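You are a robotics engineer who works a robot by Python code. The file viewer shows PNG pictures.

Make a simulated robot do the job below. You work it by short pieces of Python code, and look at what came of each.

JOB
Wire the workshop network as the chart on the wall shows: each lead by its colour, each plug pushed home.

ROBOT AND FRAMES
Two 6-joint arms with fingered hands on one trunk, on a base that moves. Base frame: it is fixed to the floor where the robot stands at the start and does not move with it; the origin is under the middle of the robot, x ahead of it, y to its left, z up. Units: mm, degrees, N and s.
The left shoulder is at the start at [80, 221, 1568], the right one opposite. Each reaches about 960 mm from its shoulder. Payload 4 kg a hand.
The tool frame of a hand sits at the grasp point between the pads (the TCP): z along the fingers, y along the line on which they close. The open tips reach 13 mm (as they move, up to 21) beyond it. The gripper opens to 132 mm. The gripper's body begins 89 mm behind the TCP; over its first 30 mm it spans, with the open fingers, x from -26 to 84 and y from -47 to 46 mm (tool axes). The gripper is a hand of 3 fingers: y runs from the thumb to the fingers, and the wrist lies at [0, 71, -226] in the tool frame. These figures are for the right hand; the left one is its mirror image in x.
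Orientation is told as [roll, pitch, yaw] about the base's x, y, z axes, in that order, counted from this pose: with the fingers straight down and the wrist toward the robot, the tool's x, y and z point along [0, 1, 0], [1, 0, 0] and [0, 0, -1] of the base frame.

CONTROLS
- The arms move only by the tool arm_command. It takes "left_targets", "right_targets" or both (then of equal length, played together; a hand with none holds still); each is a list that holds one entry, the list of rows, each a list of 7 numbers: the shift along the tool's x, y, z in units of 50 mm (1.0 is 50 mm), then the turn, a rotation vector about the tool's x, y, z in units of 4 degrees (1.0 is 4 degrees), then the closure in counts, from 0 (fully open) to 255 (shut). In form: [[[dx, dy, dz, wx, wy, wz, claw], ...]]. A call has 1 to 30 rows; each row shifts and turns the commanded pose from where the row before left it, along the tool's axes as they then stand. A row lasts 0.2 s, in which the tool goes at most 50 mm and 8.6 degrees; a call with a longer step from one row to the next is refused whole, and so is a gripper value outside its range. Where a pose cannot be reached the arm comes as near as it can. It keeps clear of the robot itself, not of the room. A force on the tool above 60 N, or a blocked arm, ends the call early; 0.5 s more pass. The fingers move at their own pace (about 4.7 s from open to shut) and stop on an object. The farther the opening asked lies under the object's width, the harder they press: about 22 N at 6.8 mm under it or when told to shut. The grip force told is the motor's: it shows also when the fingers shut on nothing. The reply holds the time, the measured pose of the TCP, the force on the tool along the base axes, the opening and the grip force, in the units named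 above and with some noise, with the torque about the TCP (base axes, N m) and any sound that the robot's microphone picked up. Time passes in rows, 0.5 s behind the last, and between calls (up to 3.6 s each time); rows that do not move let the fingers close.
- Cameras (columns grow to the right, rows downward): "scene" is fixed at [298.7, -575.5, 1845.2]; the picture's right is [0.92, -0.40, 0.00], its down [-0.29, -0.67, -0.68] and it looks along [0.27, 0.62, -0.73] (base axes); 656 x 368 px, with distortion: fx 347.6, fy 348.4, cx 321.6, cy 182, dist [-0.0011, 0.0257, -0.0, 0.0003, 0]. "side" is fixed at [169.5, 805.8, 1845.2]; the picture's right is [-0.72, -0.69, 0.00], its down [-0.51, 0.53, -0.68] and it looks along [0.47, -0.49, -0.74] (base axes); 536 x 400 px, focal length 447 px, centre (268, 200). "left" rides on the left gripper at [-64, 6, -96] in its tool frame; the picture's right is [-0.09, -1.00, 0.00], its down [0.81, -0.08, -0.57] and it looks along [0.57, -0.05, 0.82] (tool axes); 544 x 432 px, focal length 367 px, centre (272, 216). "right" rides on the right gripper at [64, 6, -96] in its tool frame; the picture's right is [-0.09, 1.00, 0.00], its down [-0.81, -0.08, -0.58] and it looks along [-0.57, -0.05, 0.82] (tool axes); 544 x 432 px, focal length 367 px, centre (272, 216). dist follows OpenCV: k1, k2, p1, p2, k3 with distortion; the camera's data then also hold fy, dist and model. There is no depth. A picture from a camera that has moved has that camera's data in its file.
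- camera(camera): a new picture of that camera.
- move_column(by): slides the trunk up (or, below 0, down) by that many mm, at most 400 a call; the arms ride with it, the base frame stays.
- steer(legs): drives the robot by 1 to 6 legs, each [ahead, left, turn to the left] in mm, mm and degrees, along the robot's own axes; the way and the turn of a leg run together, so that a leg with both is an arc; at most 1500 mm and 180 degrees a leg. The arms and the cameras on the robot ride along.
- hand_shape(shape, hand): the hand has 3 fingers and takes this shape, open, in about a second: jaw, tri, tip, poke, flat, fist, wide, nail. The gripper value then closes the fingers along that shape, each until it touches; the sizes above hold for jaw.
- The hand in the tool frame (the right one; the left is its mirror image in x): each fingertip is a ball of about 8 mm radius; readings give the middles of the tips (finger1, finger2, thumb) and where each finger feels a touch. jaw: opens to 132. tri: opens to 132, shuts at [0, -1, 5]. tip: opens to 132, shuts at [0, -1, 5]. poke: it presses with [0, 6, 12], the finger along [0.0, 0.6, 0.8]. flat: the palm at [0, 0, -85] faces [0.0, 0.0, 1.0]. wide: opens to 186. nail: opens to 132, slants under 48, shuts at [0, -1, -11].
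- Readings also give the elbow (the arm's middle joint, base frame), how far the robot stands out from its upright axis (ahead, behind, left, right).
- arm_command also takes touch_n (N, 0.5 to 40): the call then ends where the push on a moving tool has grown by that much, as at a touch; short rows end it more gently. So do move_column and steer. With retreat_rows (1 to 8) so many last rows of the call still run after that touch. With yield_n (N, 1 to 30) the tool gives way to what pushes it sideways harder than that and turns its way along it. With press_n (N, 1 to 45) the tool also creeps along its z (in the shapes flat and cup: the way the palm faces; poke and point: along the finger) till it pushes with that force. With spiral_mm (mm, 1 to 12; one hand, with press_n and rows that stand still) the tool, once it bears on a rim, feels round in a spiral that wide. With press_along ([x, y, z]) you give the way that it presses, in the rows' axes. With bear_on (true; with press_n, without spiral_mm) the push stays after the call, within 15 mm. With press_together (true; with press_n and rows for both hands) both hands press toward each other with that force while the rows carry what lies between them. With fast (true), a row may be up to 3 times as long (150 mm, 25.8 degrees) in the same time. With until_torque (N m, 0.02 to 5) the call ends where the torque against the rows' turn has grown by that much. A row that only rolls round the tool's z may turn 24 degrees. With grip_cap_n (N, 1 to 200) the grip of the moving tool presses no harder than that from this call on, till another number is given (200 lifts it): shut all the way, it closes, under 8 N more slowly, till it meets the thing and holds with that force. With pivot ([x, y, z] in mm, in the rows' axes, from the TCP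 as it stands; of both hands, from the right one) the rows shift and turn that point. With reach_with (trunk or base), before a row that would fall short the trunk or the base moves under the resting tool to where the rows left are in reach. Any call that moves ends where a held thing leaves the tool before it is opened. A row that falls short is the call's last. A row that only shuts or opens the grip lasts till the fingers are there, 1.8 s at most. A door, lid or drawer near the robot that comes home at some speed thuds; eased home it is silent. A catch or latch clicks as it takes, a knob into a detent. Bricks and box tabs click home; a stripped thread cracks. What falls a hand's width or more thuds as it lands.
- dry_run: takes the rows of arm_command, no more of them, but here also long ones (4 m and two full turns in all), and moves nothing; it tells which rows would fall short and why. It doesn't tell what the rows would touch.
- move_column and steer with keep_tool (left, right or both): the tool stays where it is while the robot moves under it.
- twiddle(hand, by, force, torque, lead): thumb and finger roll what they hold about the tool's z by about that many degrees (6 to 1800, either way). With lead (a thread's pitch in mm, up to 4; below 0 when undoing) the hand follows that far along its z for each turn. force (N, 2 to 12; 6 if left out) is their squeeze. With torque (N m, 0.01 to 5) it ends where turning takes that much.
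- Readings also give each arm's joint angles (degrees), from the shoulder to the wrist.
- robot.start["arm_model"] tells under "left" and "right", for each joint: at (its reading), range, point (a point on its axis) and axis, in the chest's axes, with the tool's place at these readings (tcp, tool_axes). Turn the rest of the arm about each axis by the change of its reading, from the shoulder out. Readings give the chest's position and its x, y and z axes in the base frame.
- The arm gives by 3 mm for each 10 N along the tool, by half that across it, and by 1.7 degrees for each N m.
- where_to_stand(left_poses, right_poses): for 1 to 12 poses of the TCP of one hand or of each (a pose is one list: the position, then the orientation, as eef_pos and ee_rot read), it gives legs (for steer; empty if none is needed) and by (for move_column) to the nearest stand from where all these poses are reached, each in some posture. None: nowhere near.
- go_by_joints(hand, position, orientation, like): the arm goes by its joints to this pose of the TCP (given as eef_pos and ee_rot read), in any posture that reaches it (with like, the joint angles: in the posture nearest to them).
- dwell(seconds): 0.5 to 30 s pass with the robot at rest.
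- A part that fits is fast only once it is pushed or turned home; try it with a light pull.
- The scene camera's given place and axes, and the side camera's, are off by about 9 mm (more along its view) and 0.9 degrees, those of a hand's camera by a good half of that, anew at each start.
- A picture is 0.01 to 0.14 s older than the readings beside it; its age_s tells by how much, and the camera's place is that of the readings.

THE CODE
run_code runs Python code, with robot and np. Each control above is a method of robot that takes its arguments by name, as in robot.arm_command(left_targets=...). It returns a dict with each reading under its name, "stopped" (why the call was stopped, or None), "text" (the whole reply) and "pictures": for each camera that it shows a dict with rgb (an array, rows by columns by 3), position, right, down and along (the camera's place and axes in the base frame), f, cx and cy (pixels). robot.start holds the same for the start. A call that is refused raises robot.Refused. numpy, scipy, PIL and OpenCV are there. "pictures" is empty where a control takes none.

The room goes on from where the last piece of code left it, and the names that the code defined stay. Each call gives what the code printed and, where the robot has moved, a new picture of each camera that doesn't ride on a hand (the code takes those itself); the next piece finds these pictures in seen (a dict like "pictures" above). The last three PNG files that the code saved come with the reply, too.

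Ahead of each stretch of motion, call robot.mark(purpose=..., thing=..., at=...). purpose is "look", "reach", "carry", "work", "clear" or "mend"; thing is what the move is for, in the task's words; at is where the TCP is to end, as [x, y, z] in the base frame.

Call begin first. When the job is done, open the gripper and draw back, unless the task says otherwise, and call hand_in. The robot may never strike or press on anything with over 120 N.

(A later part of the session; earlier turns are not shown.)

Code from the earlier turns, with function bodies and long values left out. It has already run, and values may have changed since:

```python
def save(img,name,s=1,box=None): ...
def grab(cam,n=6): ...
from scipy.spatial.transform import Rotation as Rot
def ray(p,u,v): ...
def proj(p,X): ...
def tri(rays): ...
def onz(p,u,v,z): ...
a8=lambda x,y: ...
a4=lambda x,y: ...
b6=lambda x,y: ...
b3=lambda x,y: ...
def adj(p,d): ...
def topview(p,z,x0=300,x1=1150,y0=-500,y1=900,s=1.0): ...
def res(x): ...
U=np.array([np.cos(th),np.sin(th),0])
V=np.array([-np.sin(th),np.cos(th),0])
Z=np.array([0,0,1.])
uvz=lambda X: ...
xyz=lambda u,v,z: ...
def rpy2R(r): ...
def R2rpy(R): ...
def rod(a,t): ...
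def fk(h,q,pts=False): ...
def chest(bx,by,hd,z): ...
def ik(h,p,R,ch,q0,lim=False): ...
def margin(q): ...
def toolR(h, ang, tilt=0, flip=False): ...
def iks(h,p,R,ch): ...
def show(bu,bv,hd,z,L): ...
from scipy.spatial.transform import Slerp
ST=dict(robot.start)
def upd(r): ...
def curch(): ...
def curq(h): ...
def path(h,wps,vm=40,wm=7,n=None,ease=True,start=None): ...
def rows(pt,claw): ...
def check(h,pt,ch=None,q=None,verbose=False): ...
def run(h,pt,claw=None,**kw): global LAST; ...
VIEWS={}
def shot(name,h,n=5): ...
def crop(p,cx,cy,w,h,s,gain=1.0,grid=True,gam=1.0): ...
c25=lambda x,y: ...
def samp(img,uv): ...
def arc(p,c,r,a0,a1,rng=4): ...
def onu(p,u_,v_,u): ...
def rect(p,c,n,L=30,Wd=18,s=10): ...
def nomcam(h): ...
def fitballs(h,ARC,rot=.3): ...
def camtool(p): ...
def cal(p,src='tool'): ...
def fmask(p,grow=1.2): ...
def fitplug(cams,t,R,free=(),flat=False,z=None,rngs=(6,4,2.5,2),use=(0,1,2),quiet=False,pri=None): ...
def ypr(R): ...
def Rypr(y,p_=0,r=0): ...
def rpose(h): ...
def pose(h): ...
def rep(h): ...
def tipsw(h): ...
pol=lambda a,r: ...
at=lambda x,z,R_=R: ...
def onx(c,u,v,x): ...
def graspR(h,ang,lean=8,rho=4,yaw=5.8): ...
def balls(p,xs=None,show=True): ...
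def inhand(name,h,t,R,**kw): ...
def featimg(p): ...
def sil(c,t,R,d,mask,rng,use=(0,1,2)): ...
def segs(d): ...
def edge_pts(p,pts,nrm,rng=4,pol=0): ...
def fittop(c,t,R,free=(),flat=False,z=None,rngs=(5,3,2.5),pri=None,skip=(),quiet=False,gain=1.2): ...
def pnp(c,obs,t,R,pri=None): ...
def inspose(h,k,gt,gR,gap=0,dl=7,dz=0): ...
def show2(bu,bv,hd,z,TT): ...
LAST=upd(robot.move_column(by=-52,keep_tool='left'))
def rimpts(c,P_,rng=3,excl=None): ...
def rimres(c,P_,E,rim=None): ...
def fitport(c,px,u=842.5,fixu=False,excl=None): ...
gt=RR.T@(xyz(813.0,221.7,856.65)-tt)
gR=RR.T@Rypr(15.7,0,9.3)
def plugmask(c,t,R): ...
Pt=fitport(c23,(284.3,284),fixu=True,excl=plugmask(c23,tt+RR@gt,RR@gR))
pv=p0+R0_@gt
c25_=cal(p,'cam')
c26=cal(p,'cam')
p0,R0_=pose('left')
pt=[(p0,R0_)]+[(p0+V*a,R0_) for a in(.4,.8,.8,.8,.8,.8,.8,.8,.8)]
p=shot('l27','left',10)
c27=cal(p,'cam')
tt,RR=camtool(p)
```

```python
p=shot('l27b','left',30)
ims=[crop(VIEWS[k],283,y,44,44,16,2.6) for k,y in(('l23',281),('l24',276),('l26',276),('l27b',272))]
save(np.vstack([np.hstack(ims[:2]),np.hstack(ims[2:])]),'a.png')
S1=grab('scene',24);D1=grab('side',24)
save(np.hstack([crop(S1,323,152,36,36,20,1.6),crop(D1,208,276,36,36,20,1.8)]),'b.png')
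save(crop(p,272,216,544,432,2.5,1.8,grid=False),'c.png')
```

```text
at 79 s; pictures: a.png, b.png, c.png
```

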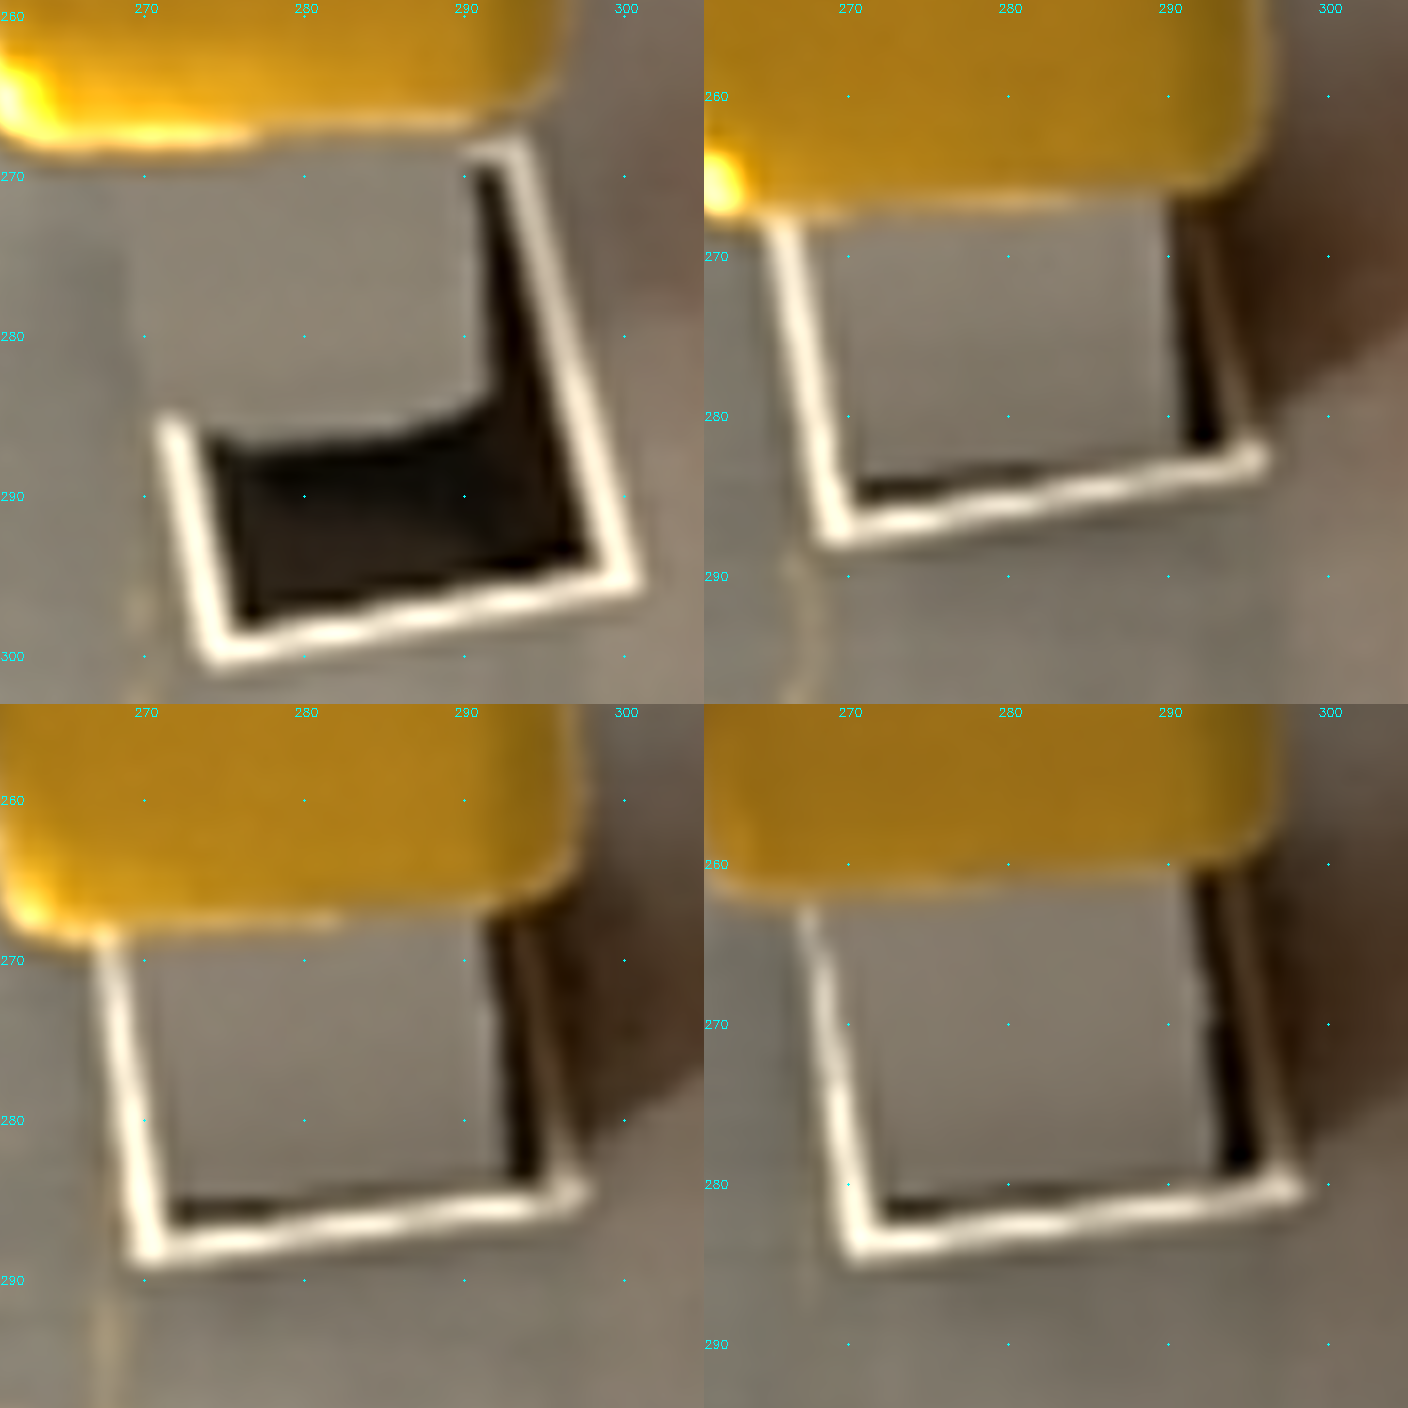

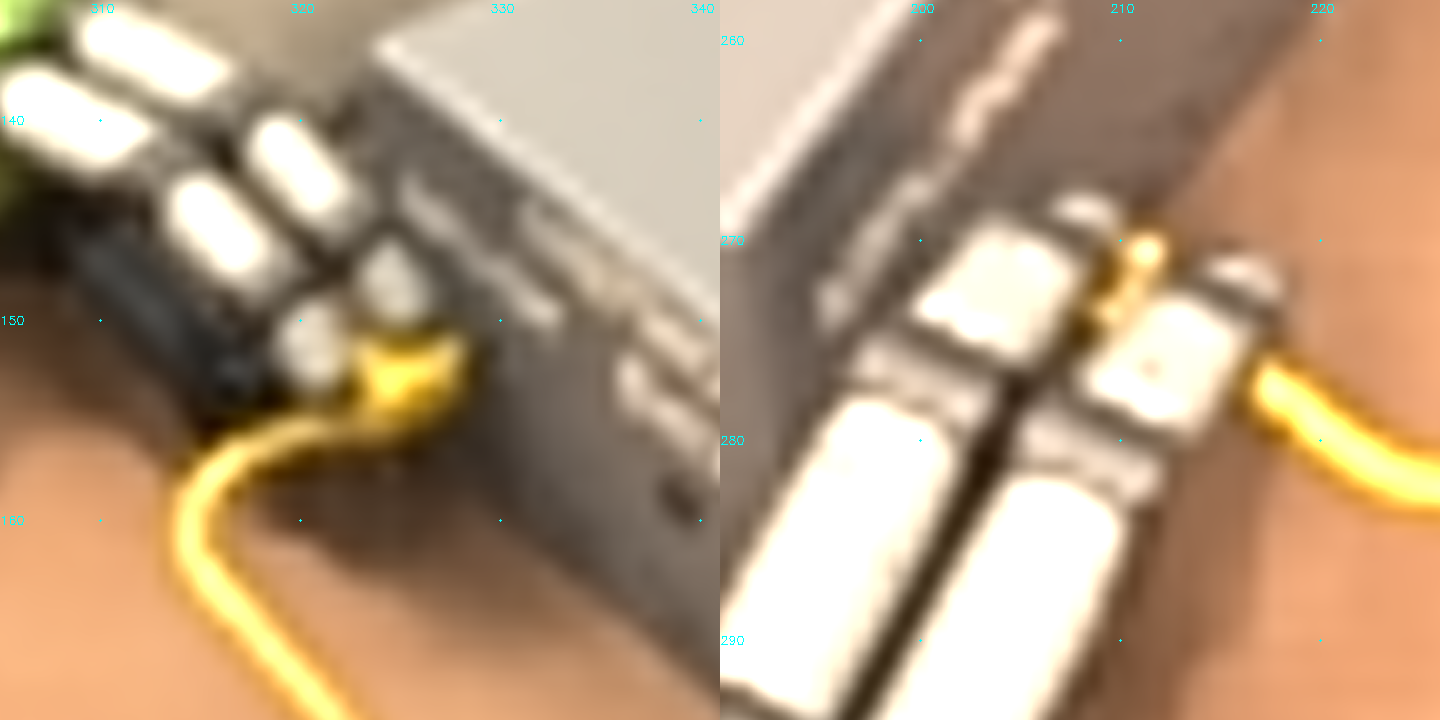

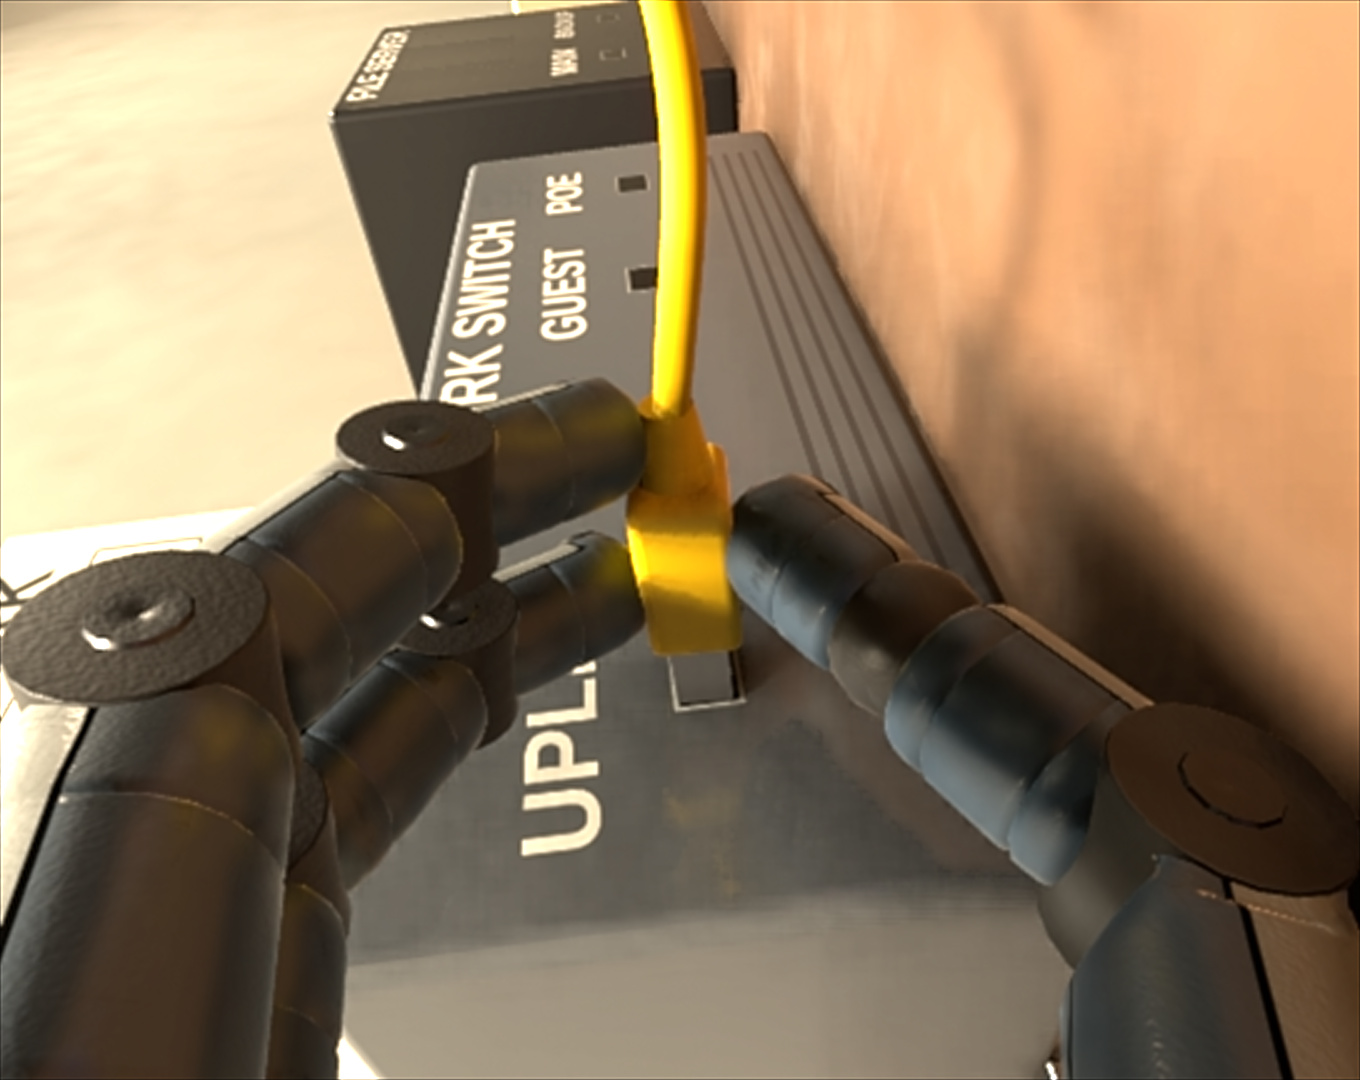

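```python
p0,R0_=pose('left')
pt=[(p0,R0_)]+[(p0-Z*a,R0_) for a in(0,.2,.4,.4,.4,.4,.4,.4)]
run('left',pt,press_n=14,press_along=[float(x) for x in R0_.T@U],grip_cap_n=14)
p=shot('l28','left',10);c28=cal(p,'cam');save(crop(p,282,230,130,170,7,2.2),'b.png');tt,RR=camtool(p);print(uvz(np.array(ST['left_wrist_torque'])))
```

```text
t 80.5 stopped None | uvz [813.5  228.17 849.68] read [812.74 228.81 850.2 ] rpy [  64.29  -78.61 -132.36] F(uvz) [-13.12   0.99   2.3 ] w 8.2 g 14.0 tips [[-11.8, 13.1, 6.2], [11.8, 10.8, 5.2], [0.3, -11.5, 2.9]] q [  24.7   20.6   72.5   46.   -98.5 -108.3]
    left_mean force [-12.33, -2.54, 2.68]
    left_touch [[-11.2, 8.4, 6.4], [9.4, 5.8, 4.9], [0.0, -5.7, 2.9]]
    right_mean force [-0.13, 0.1, 0.09]
[ 0.12  0.05 -0.03]
at 81 s; pictures: scene, side, b.png
```

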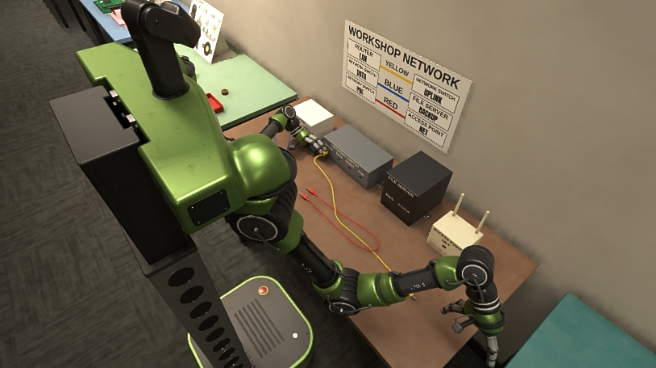

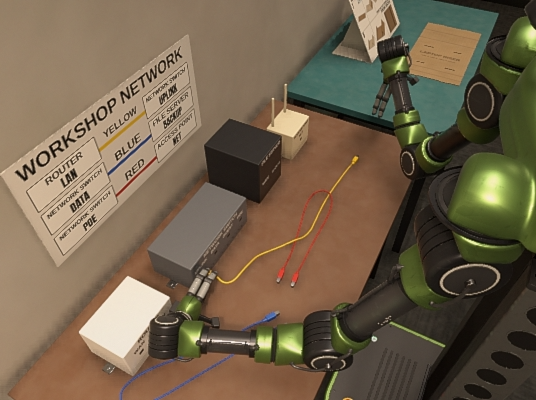

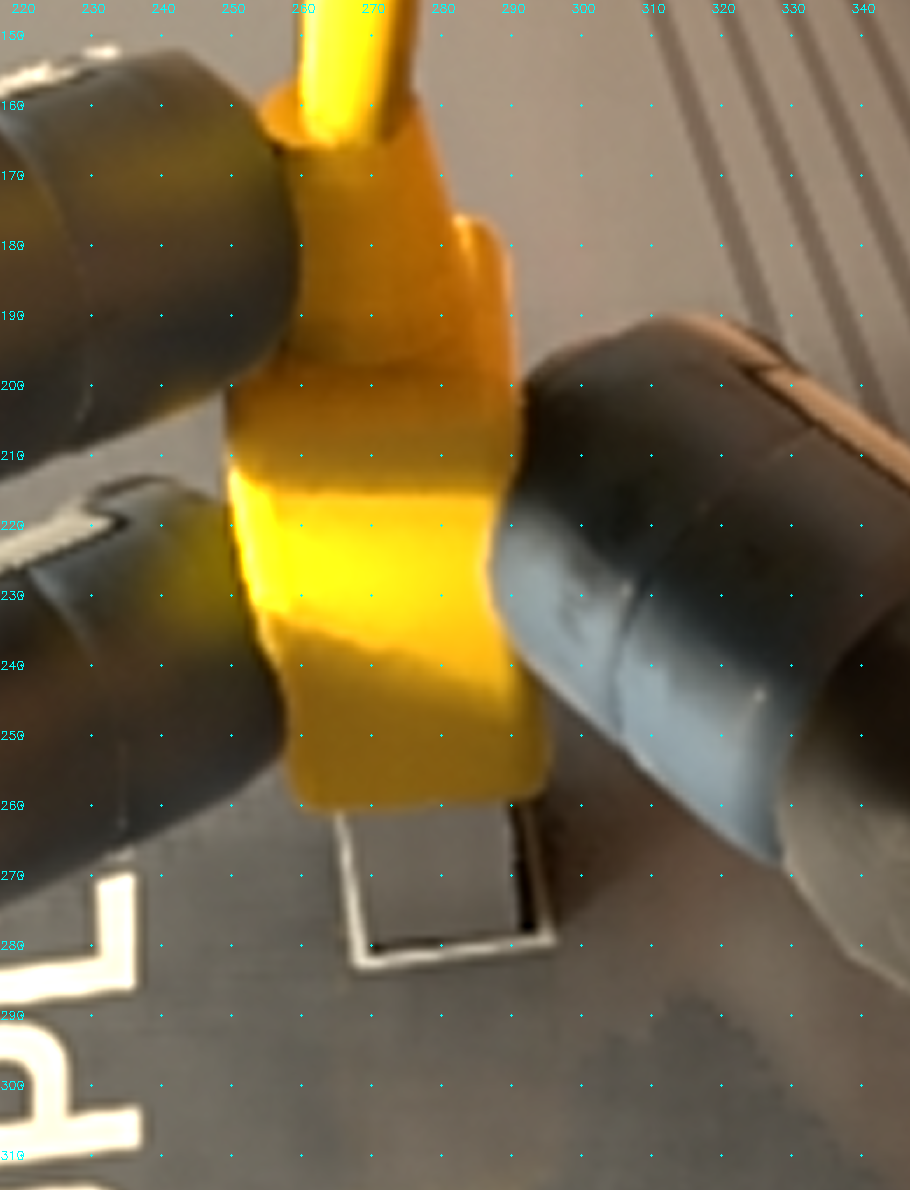

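```python
tt,RR=camtool(VIEWS['l28'])
t,R=pnp(c28,[([-34.8,3.3,0],(266.5,166.0)),([-24.6,4.6,0],(268,196.8)),([-24.2,-6.6,-5.8],(287.5,177)),([-.4,6.6,5.8],(259.2,260.3)),([-.4,6.6,-5.8],(294.5,258.3)),([-24.2,6.6,5.8],(249.8,204))],tt+RR@gt,RR@gR,pri=lambda t,R:(t+10.5*R[:,0]-Pt)[[0]]*0+((t+10.7*R[:,0])@U-842.5)/.7)
gt,gR=RR.T@(t-tt),RR.T@R;print(gt,gR)
tg=inspose('left','UPLINK',gt,gR,23,90,0)
p0,R0_=pose('left');Rh=Slerp([0,1],Rot.from_matrix([R0_,tg[1]]))
wp=[(p0-5*U+2*Z,Rh(.02).as_matrix())]+[(Pt-22*U+dz*Z-Rh(a).as_matrix()@gt,Rh(a).as_matrix()) for a,dz in((.2,2),(.6,1))]+[tg]
pl=path('left',wp,vm=4,wm=7);Q=check('left',pl);print(R2rpy(tg[1]))
robot.mark(purpose='mend',thing='yellow plug into switch UPLINK',at=[float(x) for x in tg[0]])
if min(margin(q) for q in Q)>1:
    run('left',pl,grip_cap_n=12)
    p=shot('l29','left',10);c29=cal(p,'cam');save(crop(p,282,250,130,190,6,2.2),'b.png')
```

```text
pnp [831.42 221.74 849.57] [20.5   0.66  5.7 ] res [-1.01 -0.1   1.14  0.45 -0.07  0.69  0.51 -0.08 -0.87 -0.3   0.31 -0.45 -0.59]
[16.88 -2.44  8.45] [[ 0.98  0.04  0.19]
 [-0.19  0.01  0.98]
 [ 0.03 -1.    0.01]]
left rows 16 maxstep 3 min margin 5.6 err 0.0 end [  -9.   19.   98.  -42. -109. -109.] max dq [3. 1. 5. 7. 2. 1.]
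[  2.04  -0.43 -85.08]
t 84.1 stopped None | uvz [808.01 221.83 856.93] read [807.47 223.02 858.4 ] rpy [  2.42  -0.66 -84.6 ] F(uvz) [-0.23  0.27 -0.7 ] w 9.4 g 11.8 tips [[-11.8, 13.1, 6.2], [11.8, 10.8, 5.2], [-0.2, -11.7, 3.3]] q [  -8.6   19.3   99.4  -41.8 -109.1 -108.3]
    left_touch [[-10.9, 7.1, 6.3], [11.3, 6.0, 4.6], [0.8, -5.3, 3.3]]
at 84 s; pictures: scene, side, b.png
```

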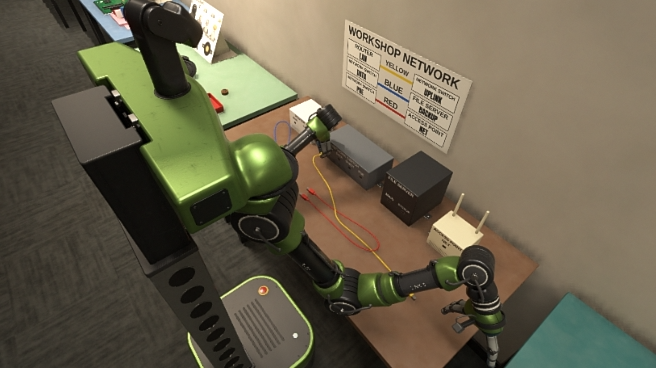

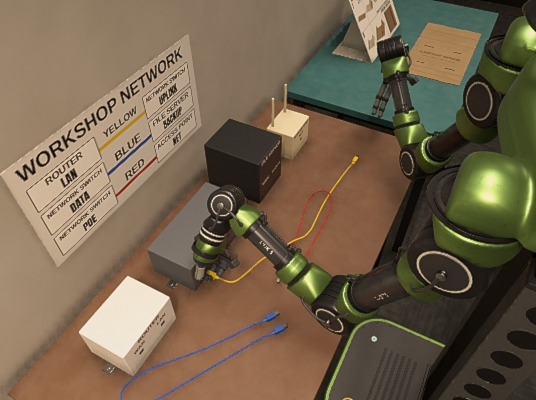

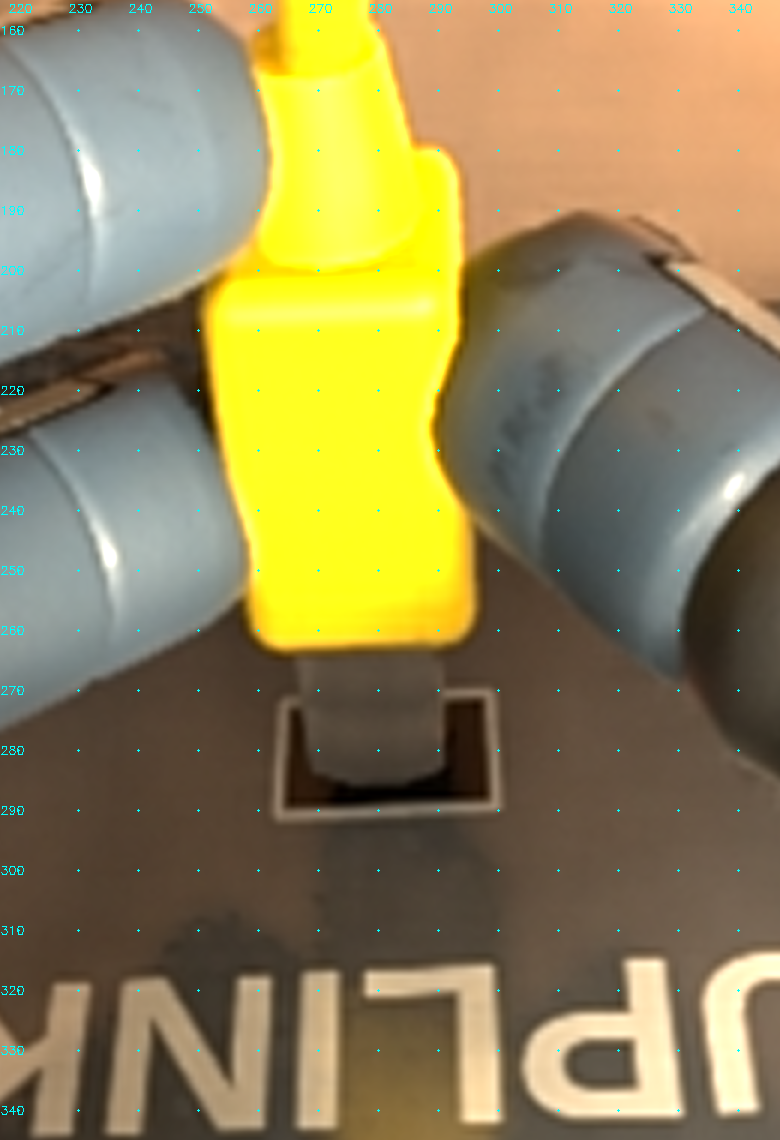

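```python
tt,RR=camtool(VIEWS['l29'])
t29,R29,_=fitplug([c29],tt+RR@gt,RR@gR,rngs=(4,2.5,2));im=fitplug.im
tb,Rb,_=fittop(c29,t29,R29,skip=(3,),rngs=(2.2,2),gain=1.3);save(fittop.im,'b.png');save(im,'a.png')
P2=fitport(c29,(281.5,281),fixu=True,excl=plugmask(c29,t29,R29));P3=fitport(c29,(281.5,281),excl=plugmask(c29,t29,R29))
print((tt+balls(VIEWS['l29'])@RR.T-t29)@R29)
```

```text
plug uvz [824.84 221.37 851.3 ] ypr [15.95 -1.67 92.69] {} med res 0.30 px n 123 sd [0.33 0.09 0.32 0.32 0.31 0.12]
plug uvz [824.43 221.53 851.8 ] ypr [14.89  0.14 89.08] {} res 0.33 sd [0.59 0.18 0.56 1.37 0.76 0.39]
port [842.5  221.38 848.79] px [281.44 279.16] [13.67 11.06] [12, 0, 12, 11] res 0.06
port [842.65 221.37 849.28] px [281.43 280.39]  [12, 0, 12, 10] res 0.05
[[-30.48   2.89   9.44]
 [ -6.97   3.89  13.62]
 [-14.67   5.83 -13.19]]
at 84 s; pictures: b.png, a.png
```

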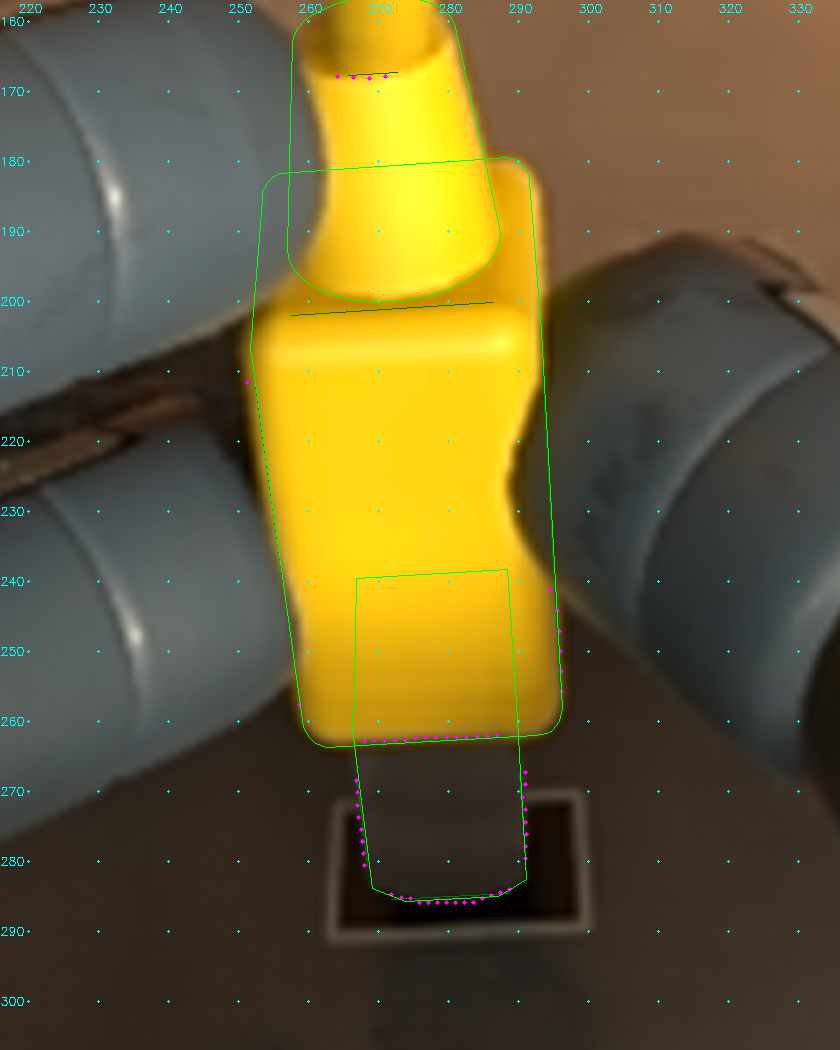

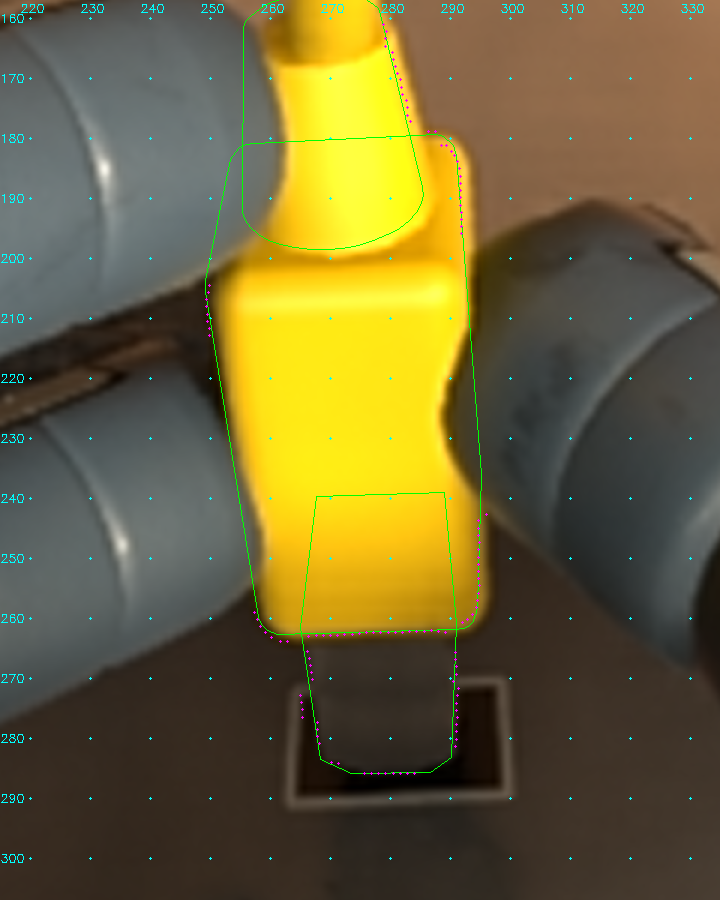

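```python
gt=RR.T@(xyz(824.6,221.45,851.55)-tt);gR=RR.T@Rypr(15.5,-.8,91)
p0,R0_=pose('left');d=-2.3*Z
pt=[(p0,R0_),(p0+d*.6+U*.3,R0_),(p0+d+U*1.3,R0_)]+[(p0+d+U*a,R0_) for a in np.arange(2.6,20,1.4)]
robot.mark(purpose='work',thing='yellow plug into switch UPLINK',at=[float(x) for x in p0+d+U*17])
run('left',pt,touch_n=6)
p=shot('l30','left',10);c30=cal(p,'cam');save(crop(p,282,240,130,170,7,2.2),'b.png');tt,RR=camtool(p);print(uvz(tt+RR@gt),uvz(np.array(ST['left_wrist_torque'])))
```

```text
t 86.1 stopped stopped in row 8 (left hand): the force on the tool changed by as much as was asked; the commanded pose now lies on the row's line, as far along as the tool got | uvz [811.89 223.12 855.85] read [811.49 222.51 855.1 ] rpy [  2.28  -0.77 -84.6 ] F(uvz) [-1.84 -0.63  1.1 ] w 9.3 g 11.9 tips [[-11.8, 13.1, 6.2], [11.8, 10.8, 5.2], [-0.2, -11.7, 3.3]] q [  -8.6   19.8   98.3  -41.7 -108.6 -108. ]
    left_touch [[-10.9, 8.3, 6.3], [11.2, 5.7, 5.1], [0.4, -6.0, 2.5]]
    stopped in row 8 (left hand) the force on the tool changed by as much as was asked; the commanded pose now lies on the row's line, as far along as the tool got
[828.47 222.73 850.43] [0.01 0.01 0.03]
at 86 s; pictures: scene, side, b.png
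```

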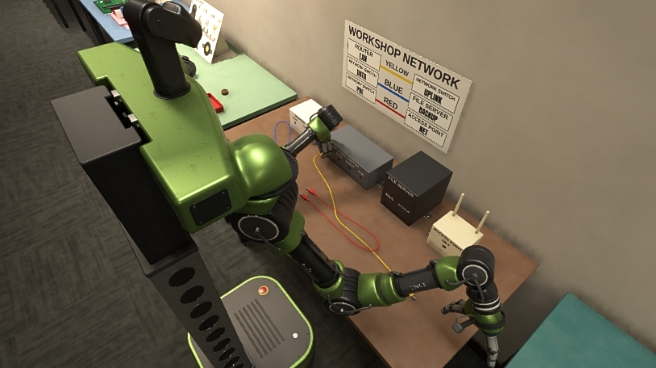

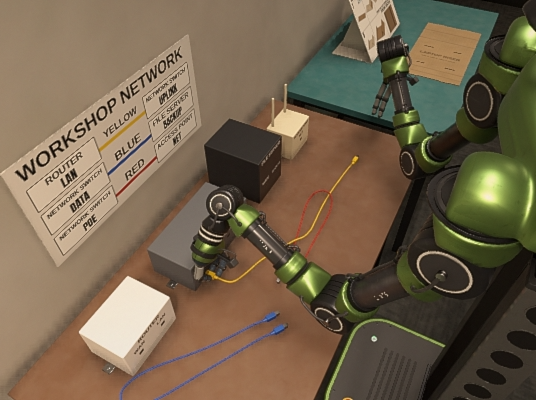

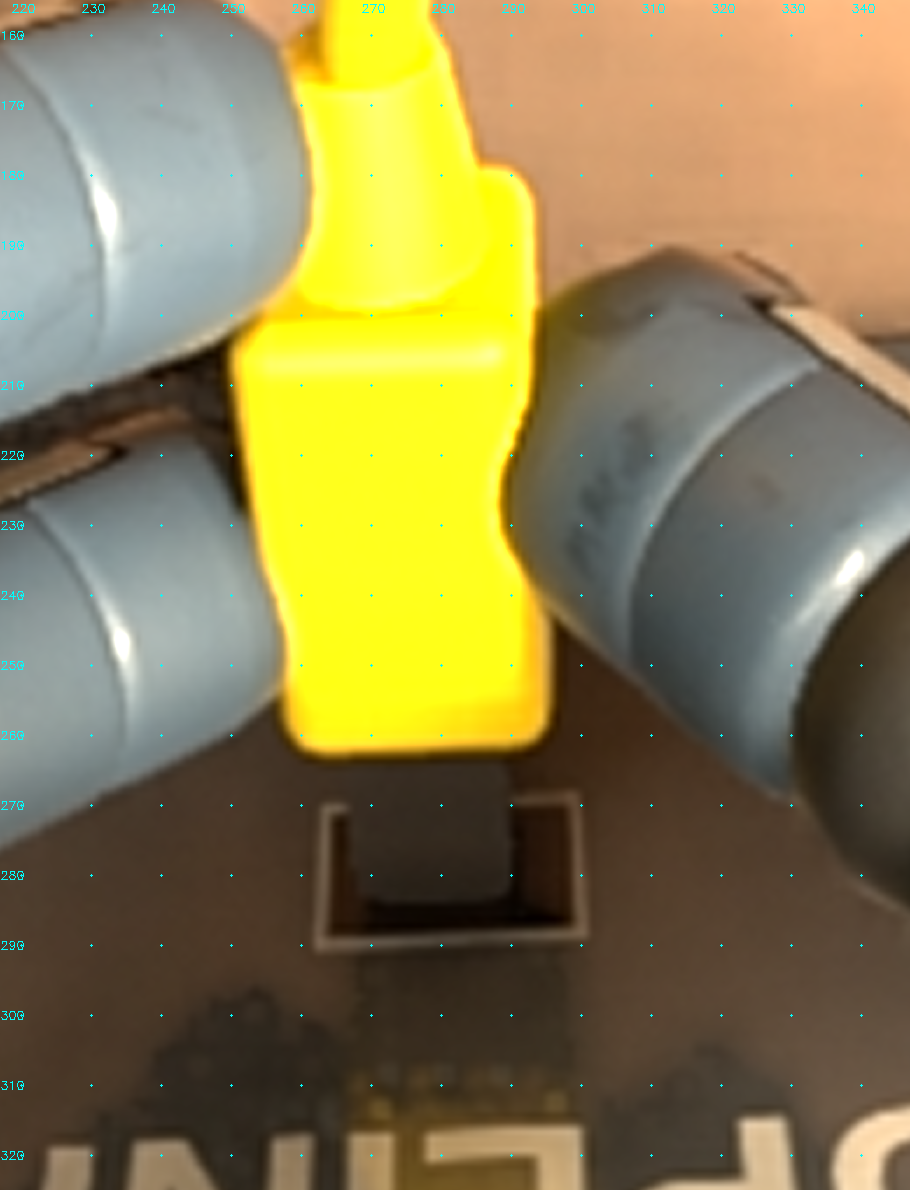

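```python
p=shot('l30b','left',60)
ims=[crop(VIEWS[k],282,y,48,44,14,g_,gam=.8) for k,y,g_ in(('l29',280,5),('l30b',280,5),('l23',281,5),('l27b',274,5))]
save(np.vstack([np.hstack(ims[:2]),np.hstack(ims[2:])]),'a.png')
for k in('l29','l30b'): print(k,np.round(VIEWS[k]['f32'][276:293,275:283].mean((1,2)),1))
S1=grab('scene',30);D1=grab('side',30)
save(np.hstack([crop(S1,325,152,36,36,20,1.8),crop(D1,206,274,36,36,20,2.0)]),'b.png')
```

```text
l29 [33.  32.8 31.8 30.7 29.5 28.1 27.  26.6 25.5 19.3  4.1  1.   6.5 34.2 52.3 32.2 22.8]
l30b [17.9 17.1 16.4 15.8 15.  14.6 14.4 13.2  4.9  3.8  3.4  4.8 20.4 30.6 17.4 13.1 14.7]
at 86 s; pictures: a.png, b.png
```

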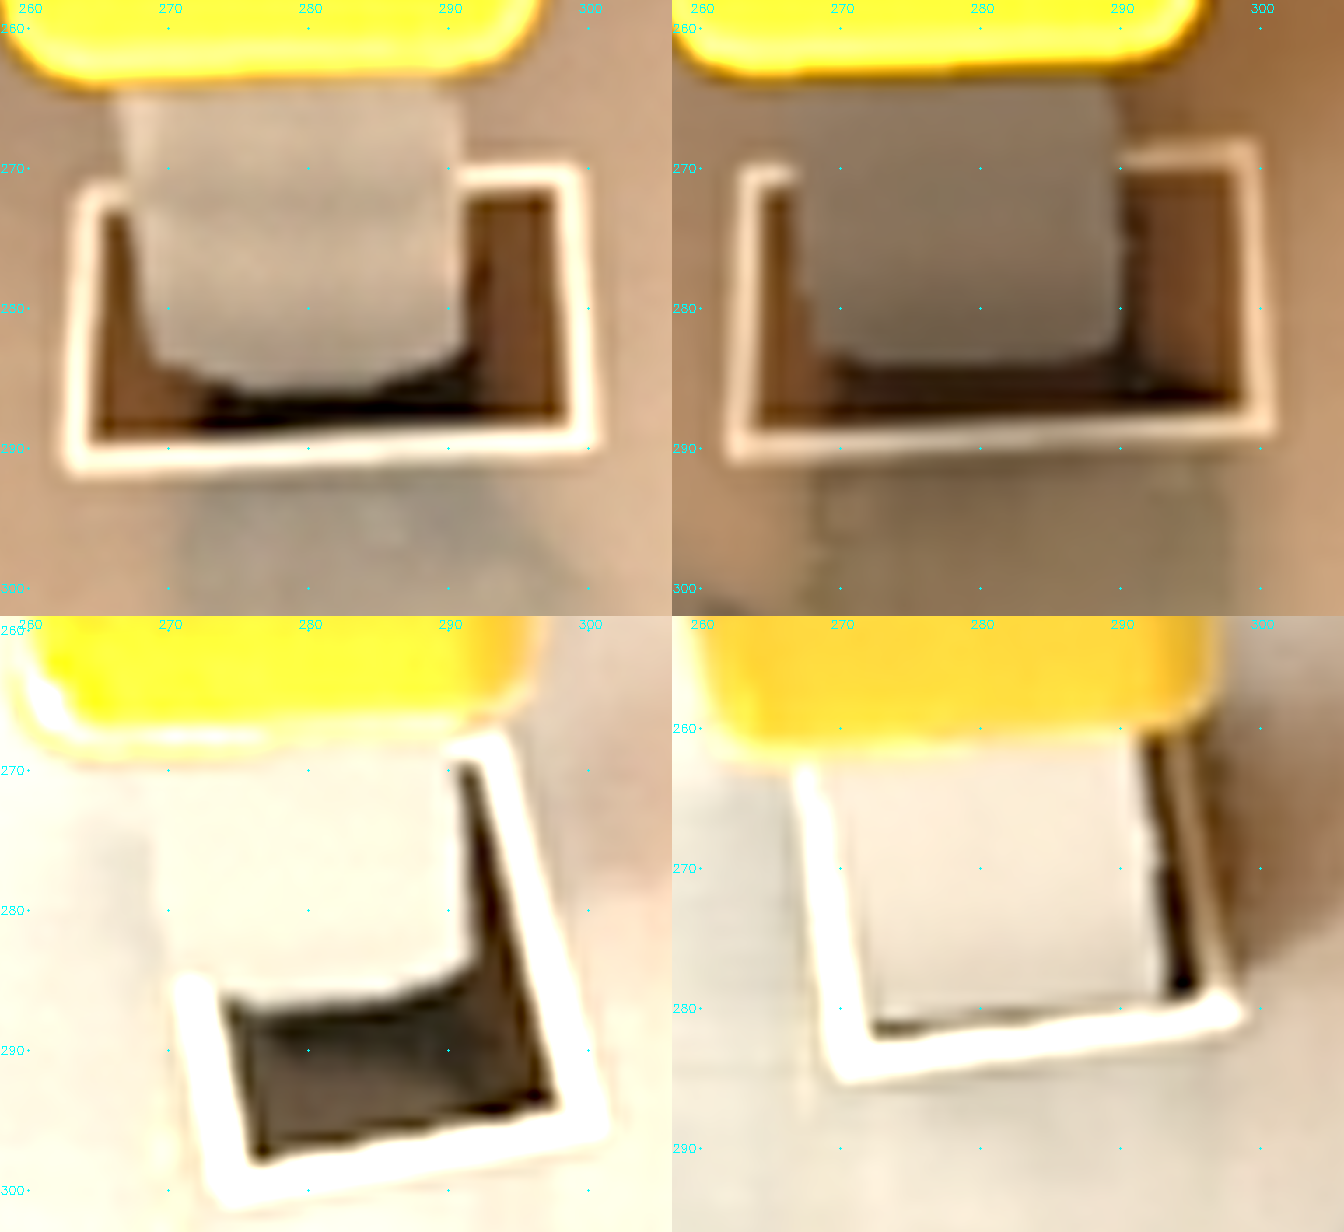

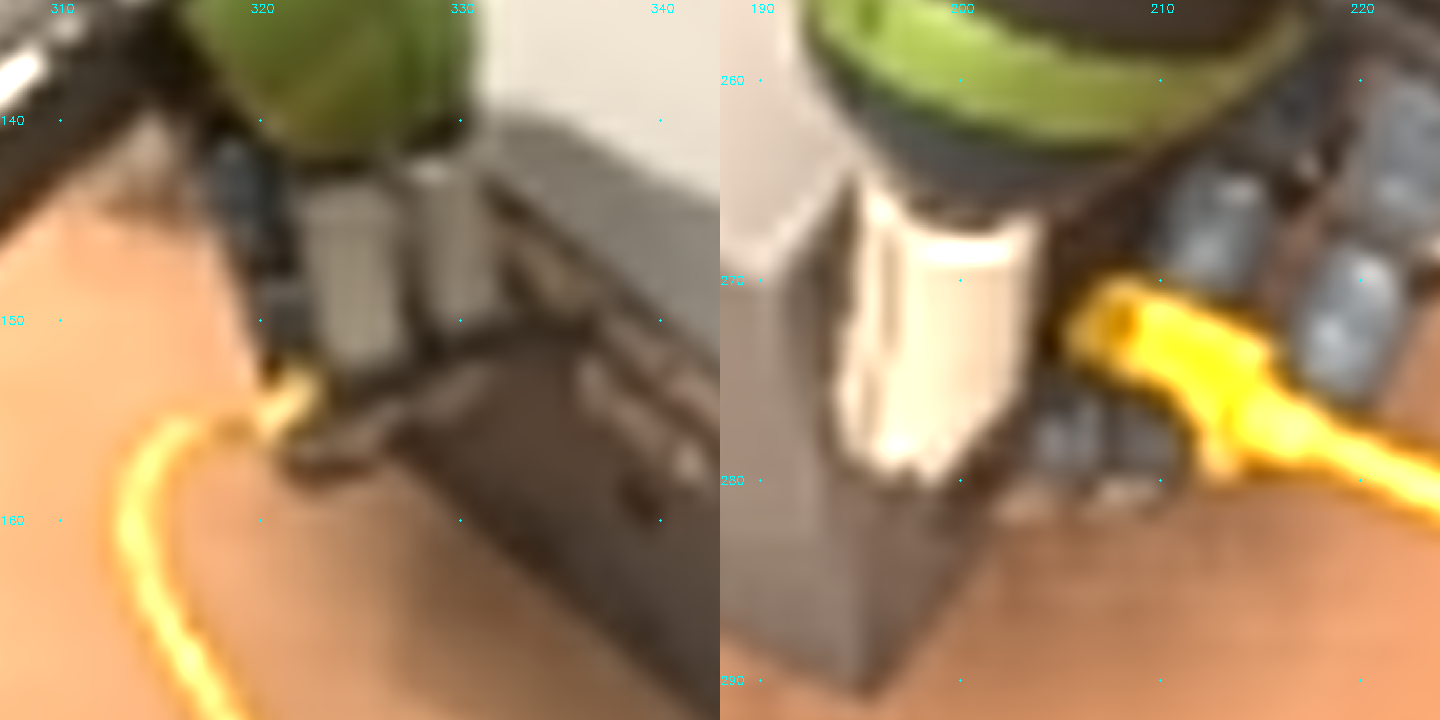

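```python
p0,R0_=pose('left');d=2.3*Z+1.0*V
pt=[(p0,R0_),(p0-1.3*U+.3*d,R0_),(p0+d-1.2*U,R0_),(p0+d-.3*U,R0_)]+[(p0+d+U*a,R0_) for a in np.arange(1,15,1.3)]
run('left',pt,touch_n=6)
p=shot('l31','left',20);c31=cal(p,'cam');save(crop(p,282,255,100,110,10,3.5,gam=.8),'b.png');tt,RR=camtool(p);print(uvz(tt+RR@gt),uvz(np.array(ST['left_wrist_torque'])))
```

```text
t 87.9 stopped stopped in row 7 (left hand): the force on the tool changed by as much as was asked; the commanded pose now lies on the row's line, as far along as the tool got | uvz [811.95 222.61 856.8 ] read [809.89 223.48 858.4 ] rpy [  2.23  -0.67 -84.54] F(uvz) [-3.73 -0.72 -0.1 ] w 9.3 g 11.6 tips [[-11.8, 13.1, 6.2], [11.8, 10.8, 5.2], [-0.2, -11.7, 3.3]] q [  -8.5   19.9   98.5  -41.8 -108.8 -108.3]
    left_touch [[-11.0, 7.2, 6.3], [10.3, 6.0, 5.6], [1.1, -5.6, 2.4]]
    stopped in row 7 (left hand) the force on the tool changed by as much as was asked; the commanded pose now lies on the row's line, as far along as the tool got
[828.52 222.25 851.37] [ 0.02  0.   -0.01]
at 88 s; pictures: scene, side, b.png
```

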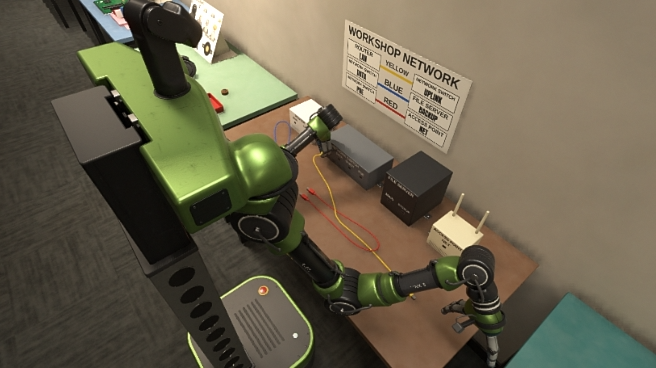

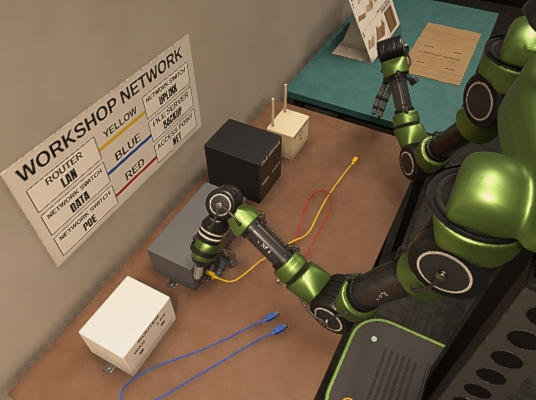

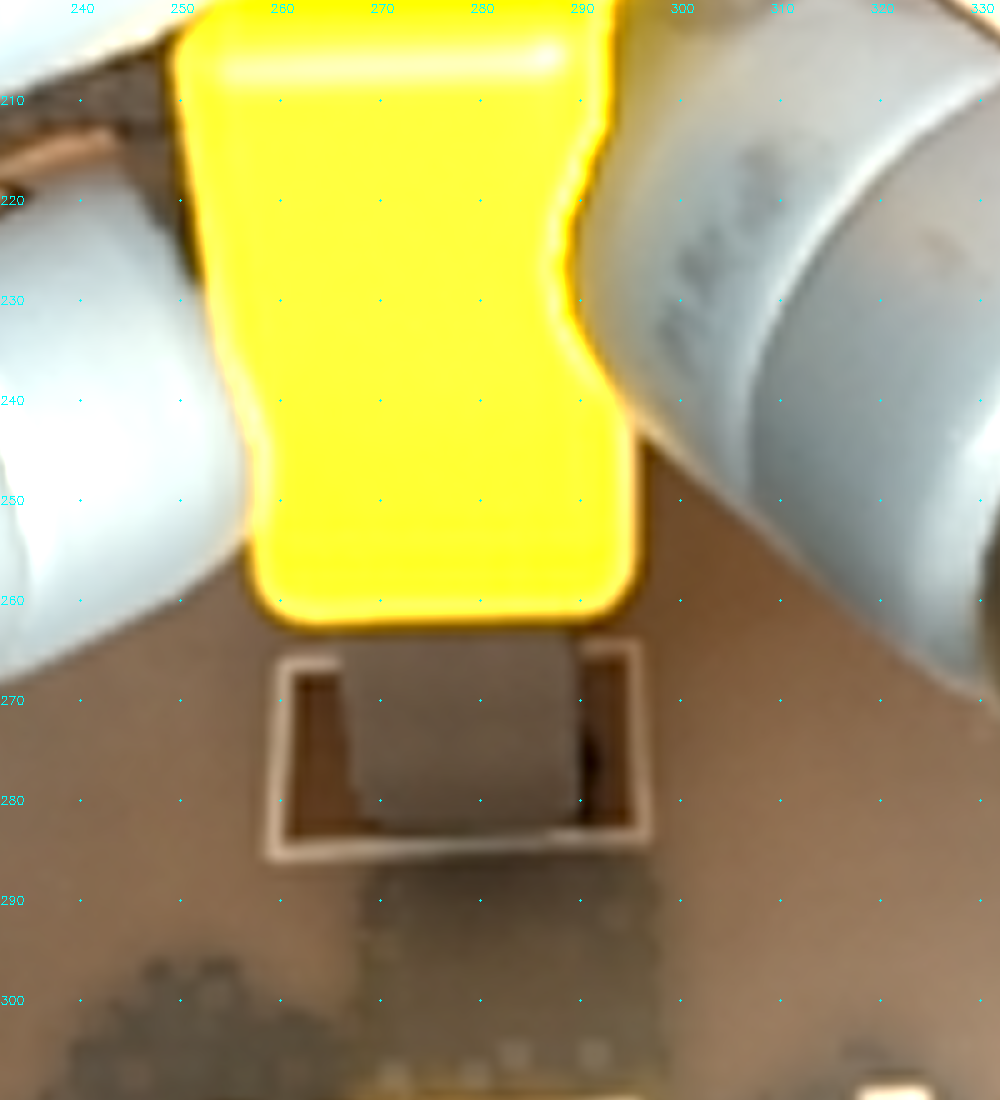

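```python
P3=fitport(c31,(277.5,275.3),excl=plugmask(c31,tt+RR@gt,RR@gR));u3=P3@U
print([uvz(onu(c31,*q,u3)-P3) for q in[(268,283),(289.7,282.6),(279,283.6),(263,266.2),(293,264.8),(263,285.3),(293,283.5)]])
p0,R0_=pose('left');d=1.1*Z-0.4*V
pt=[(p0,R0_),(p0-1.5*U+.3*d,R0_),(p0+d-1.5*U,R0_),(p0+d-.6*U,R0_)]+[(p0+d+U*a,R0_) for a in np.arange(.5,14,1.2)]
run('left',pt,touch_n=6)
p=shot('l32','left',20);c32=cal(p,'cam');save(crop(p,282,265,80,80,12,3.5,gam=.8),'b.png');tt,RR=camtool(p);print(uvz(tt+RR@gt),uvz(np.array(ST['left_wrist_torque'])))
```

```text
port [843.19 221.1  849.2 ] px [277.87 274.73]  [1, 0, 12, 12] res 0.06
[array([-0.  , -3.65,  3.91]), array([-0.  ,  4.38,  4.26]), array([-0.  ,  0.44,  4.48]), array([-0.  , -5.84, -4.94]), array([-0.  ,  5.86, -4.82]), array([-0.  , -5.48,  4.92]), array([-0.  ,  5.58,  4.78])]
t 89.8 stopped stopped in row 7 (left hand): the force on the tool changed by as much as was asked; the commanded pose now lies on the row's line, as far along as the tool got | uvz [811.65 223.77 858.7 ] read [811.6  224.77 859.6 ] rpy [  2.23  -0.65 -84.55] F(uvz) [-2.9  -0.33 -0.7 ] w 9.3 g 12.1 tips [[-11.8, 13.1, 6.2], [11.2, 12.1, 4.8], [-0.2, -11.7, 3.3]] q [  -8.5   20.    98.5  -41.8 -108.9 -108.4]
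    left_touch [[-11.2, 6.7, 5.4], [10.8, 6.1, 5.1], [1.3, -6.3, 4.2]]
    stopped in row 7 (left hand) the force on the tool changed by as much as was asked; the commanded pose now lies on the row's line, as far along as the tool got
[828.22 223.41 853.27] [-0.01  0.    0.  ]
at 90 s; pictures: scene, side, b.png
```

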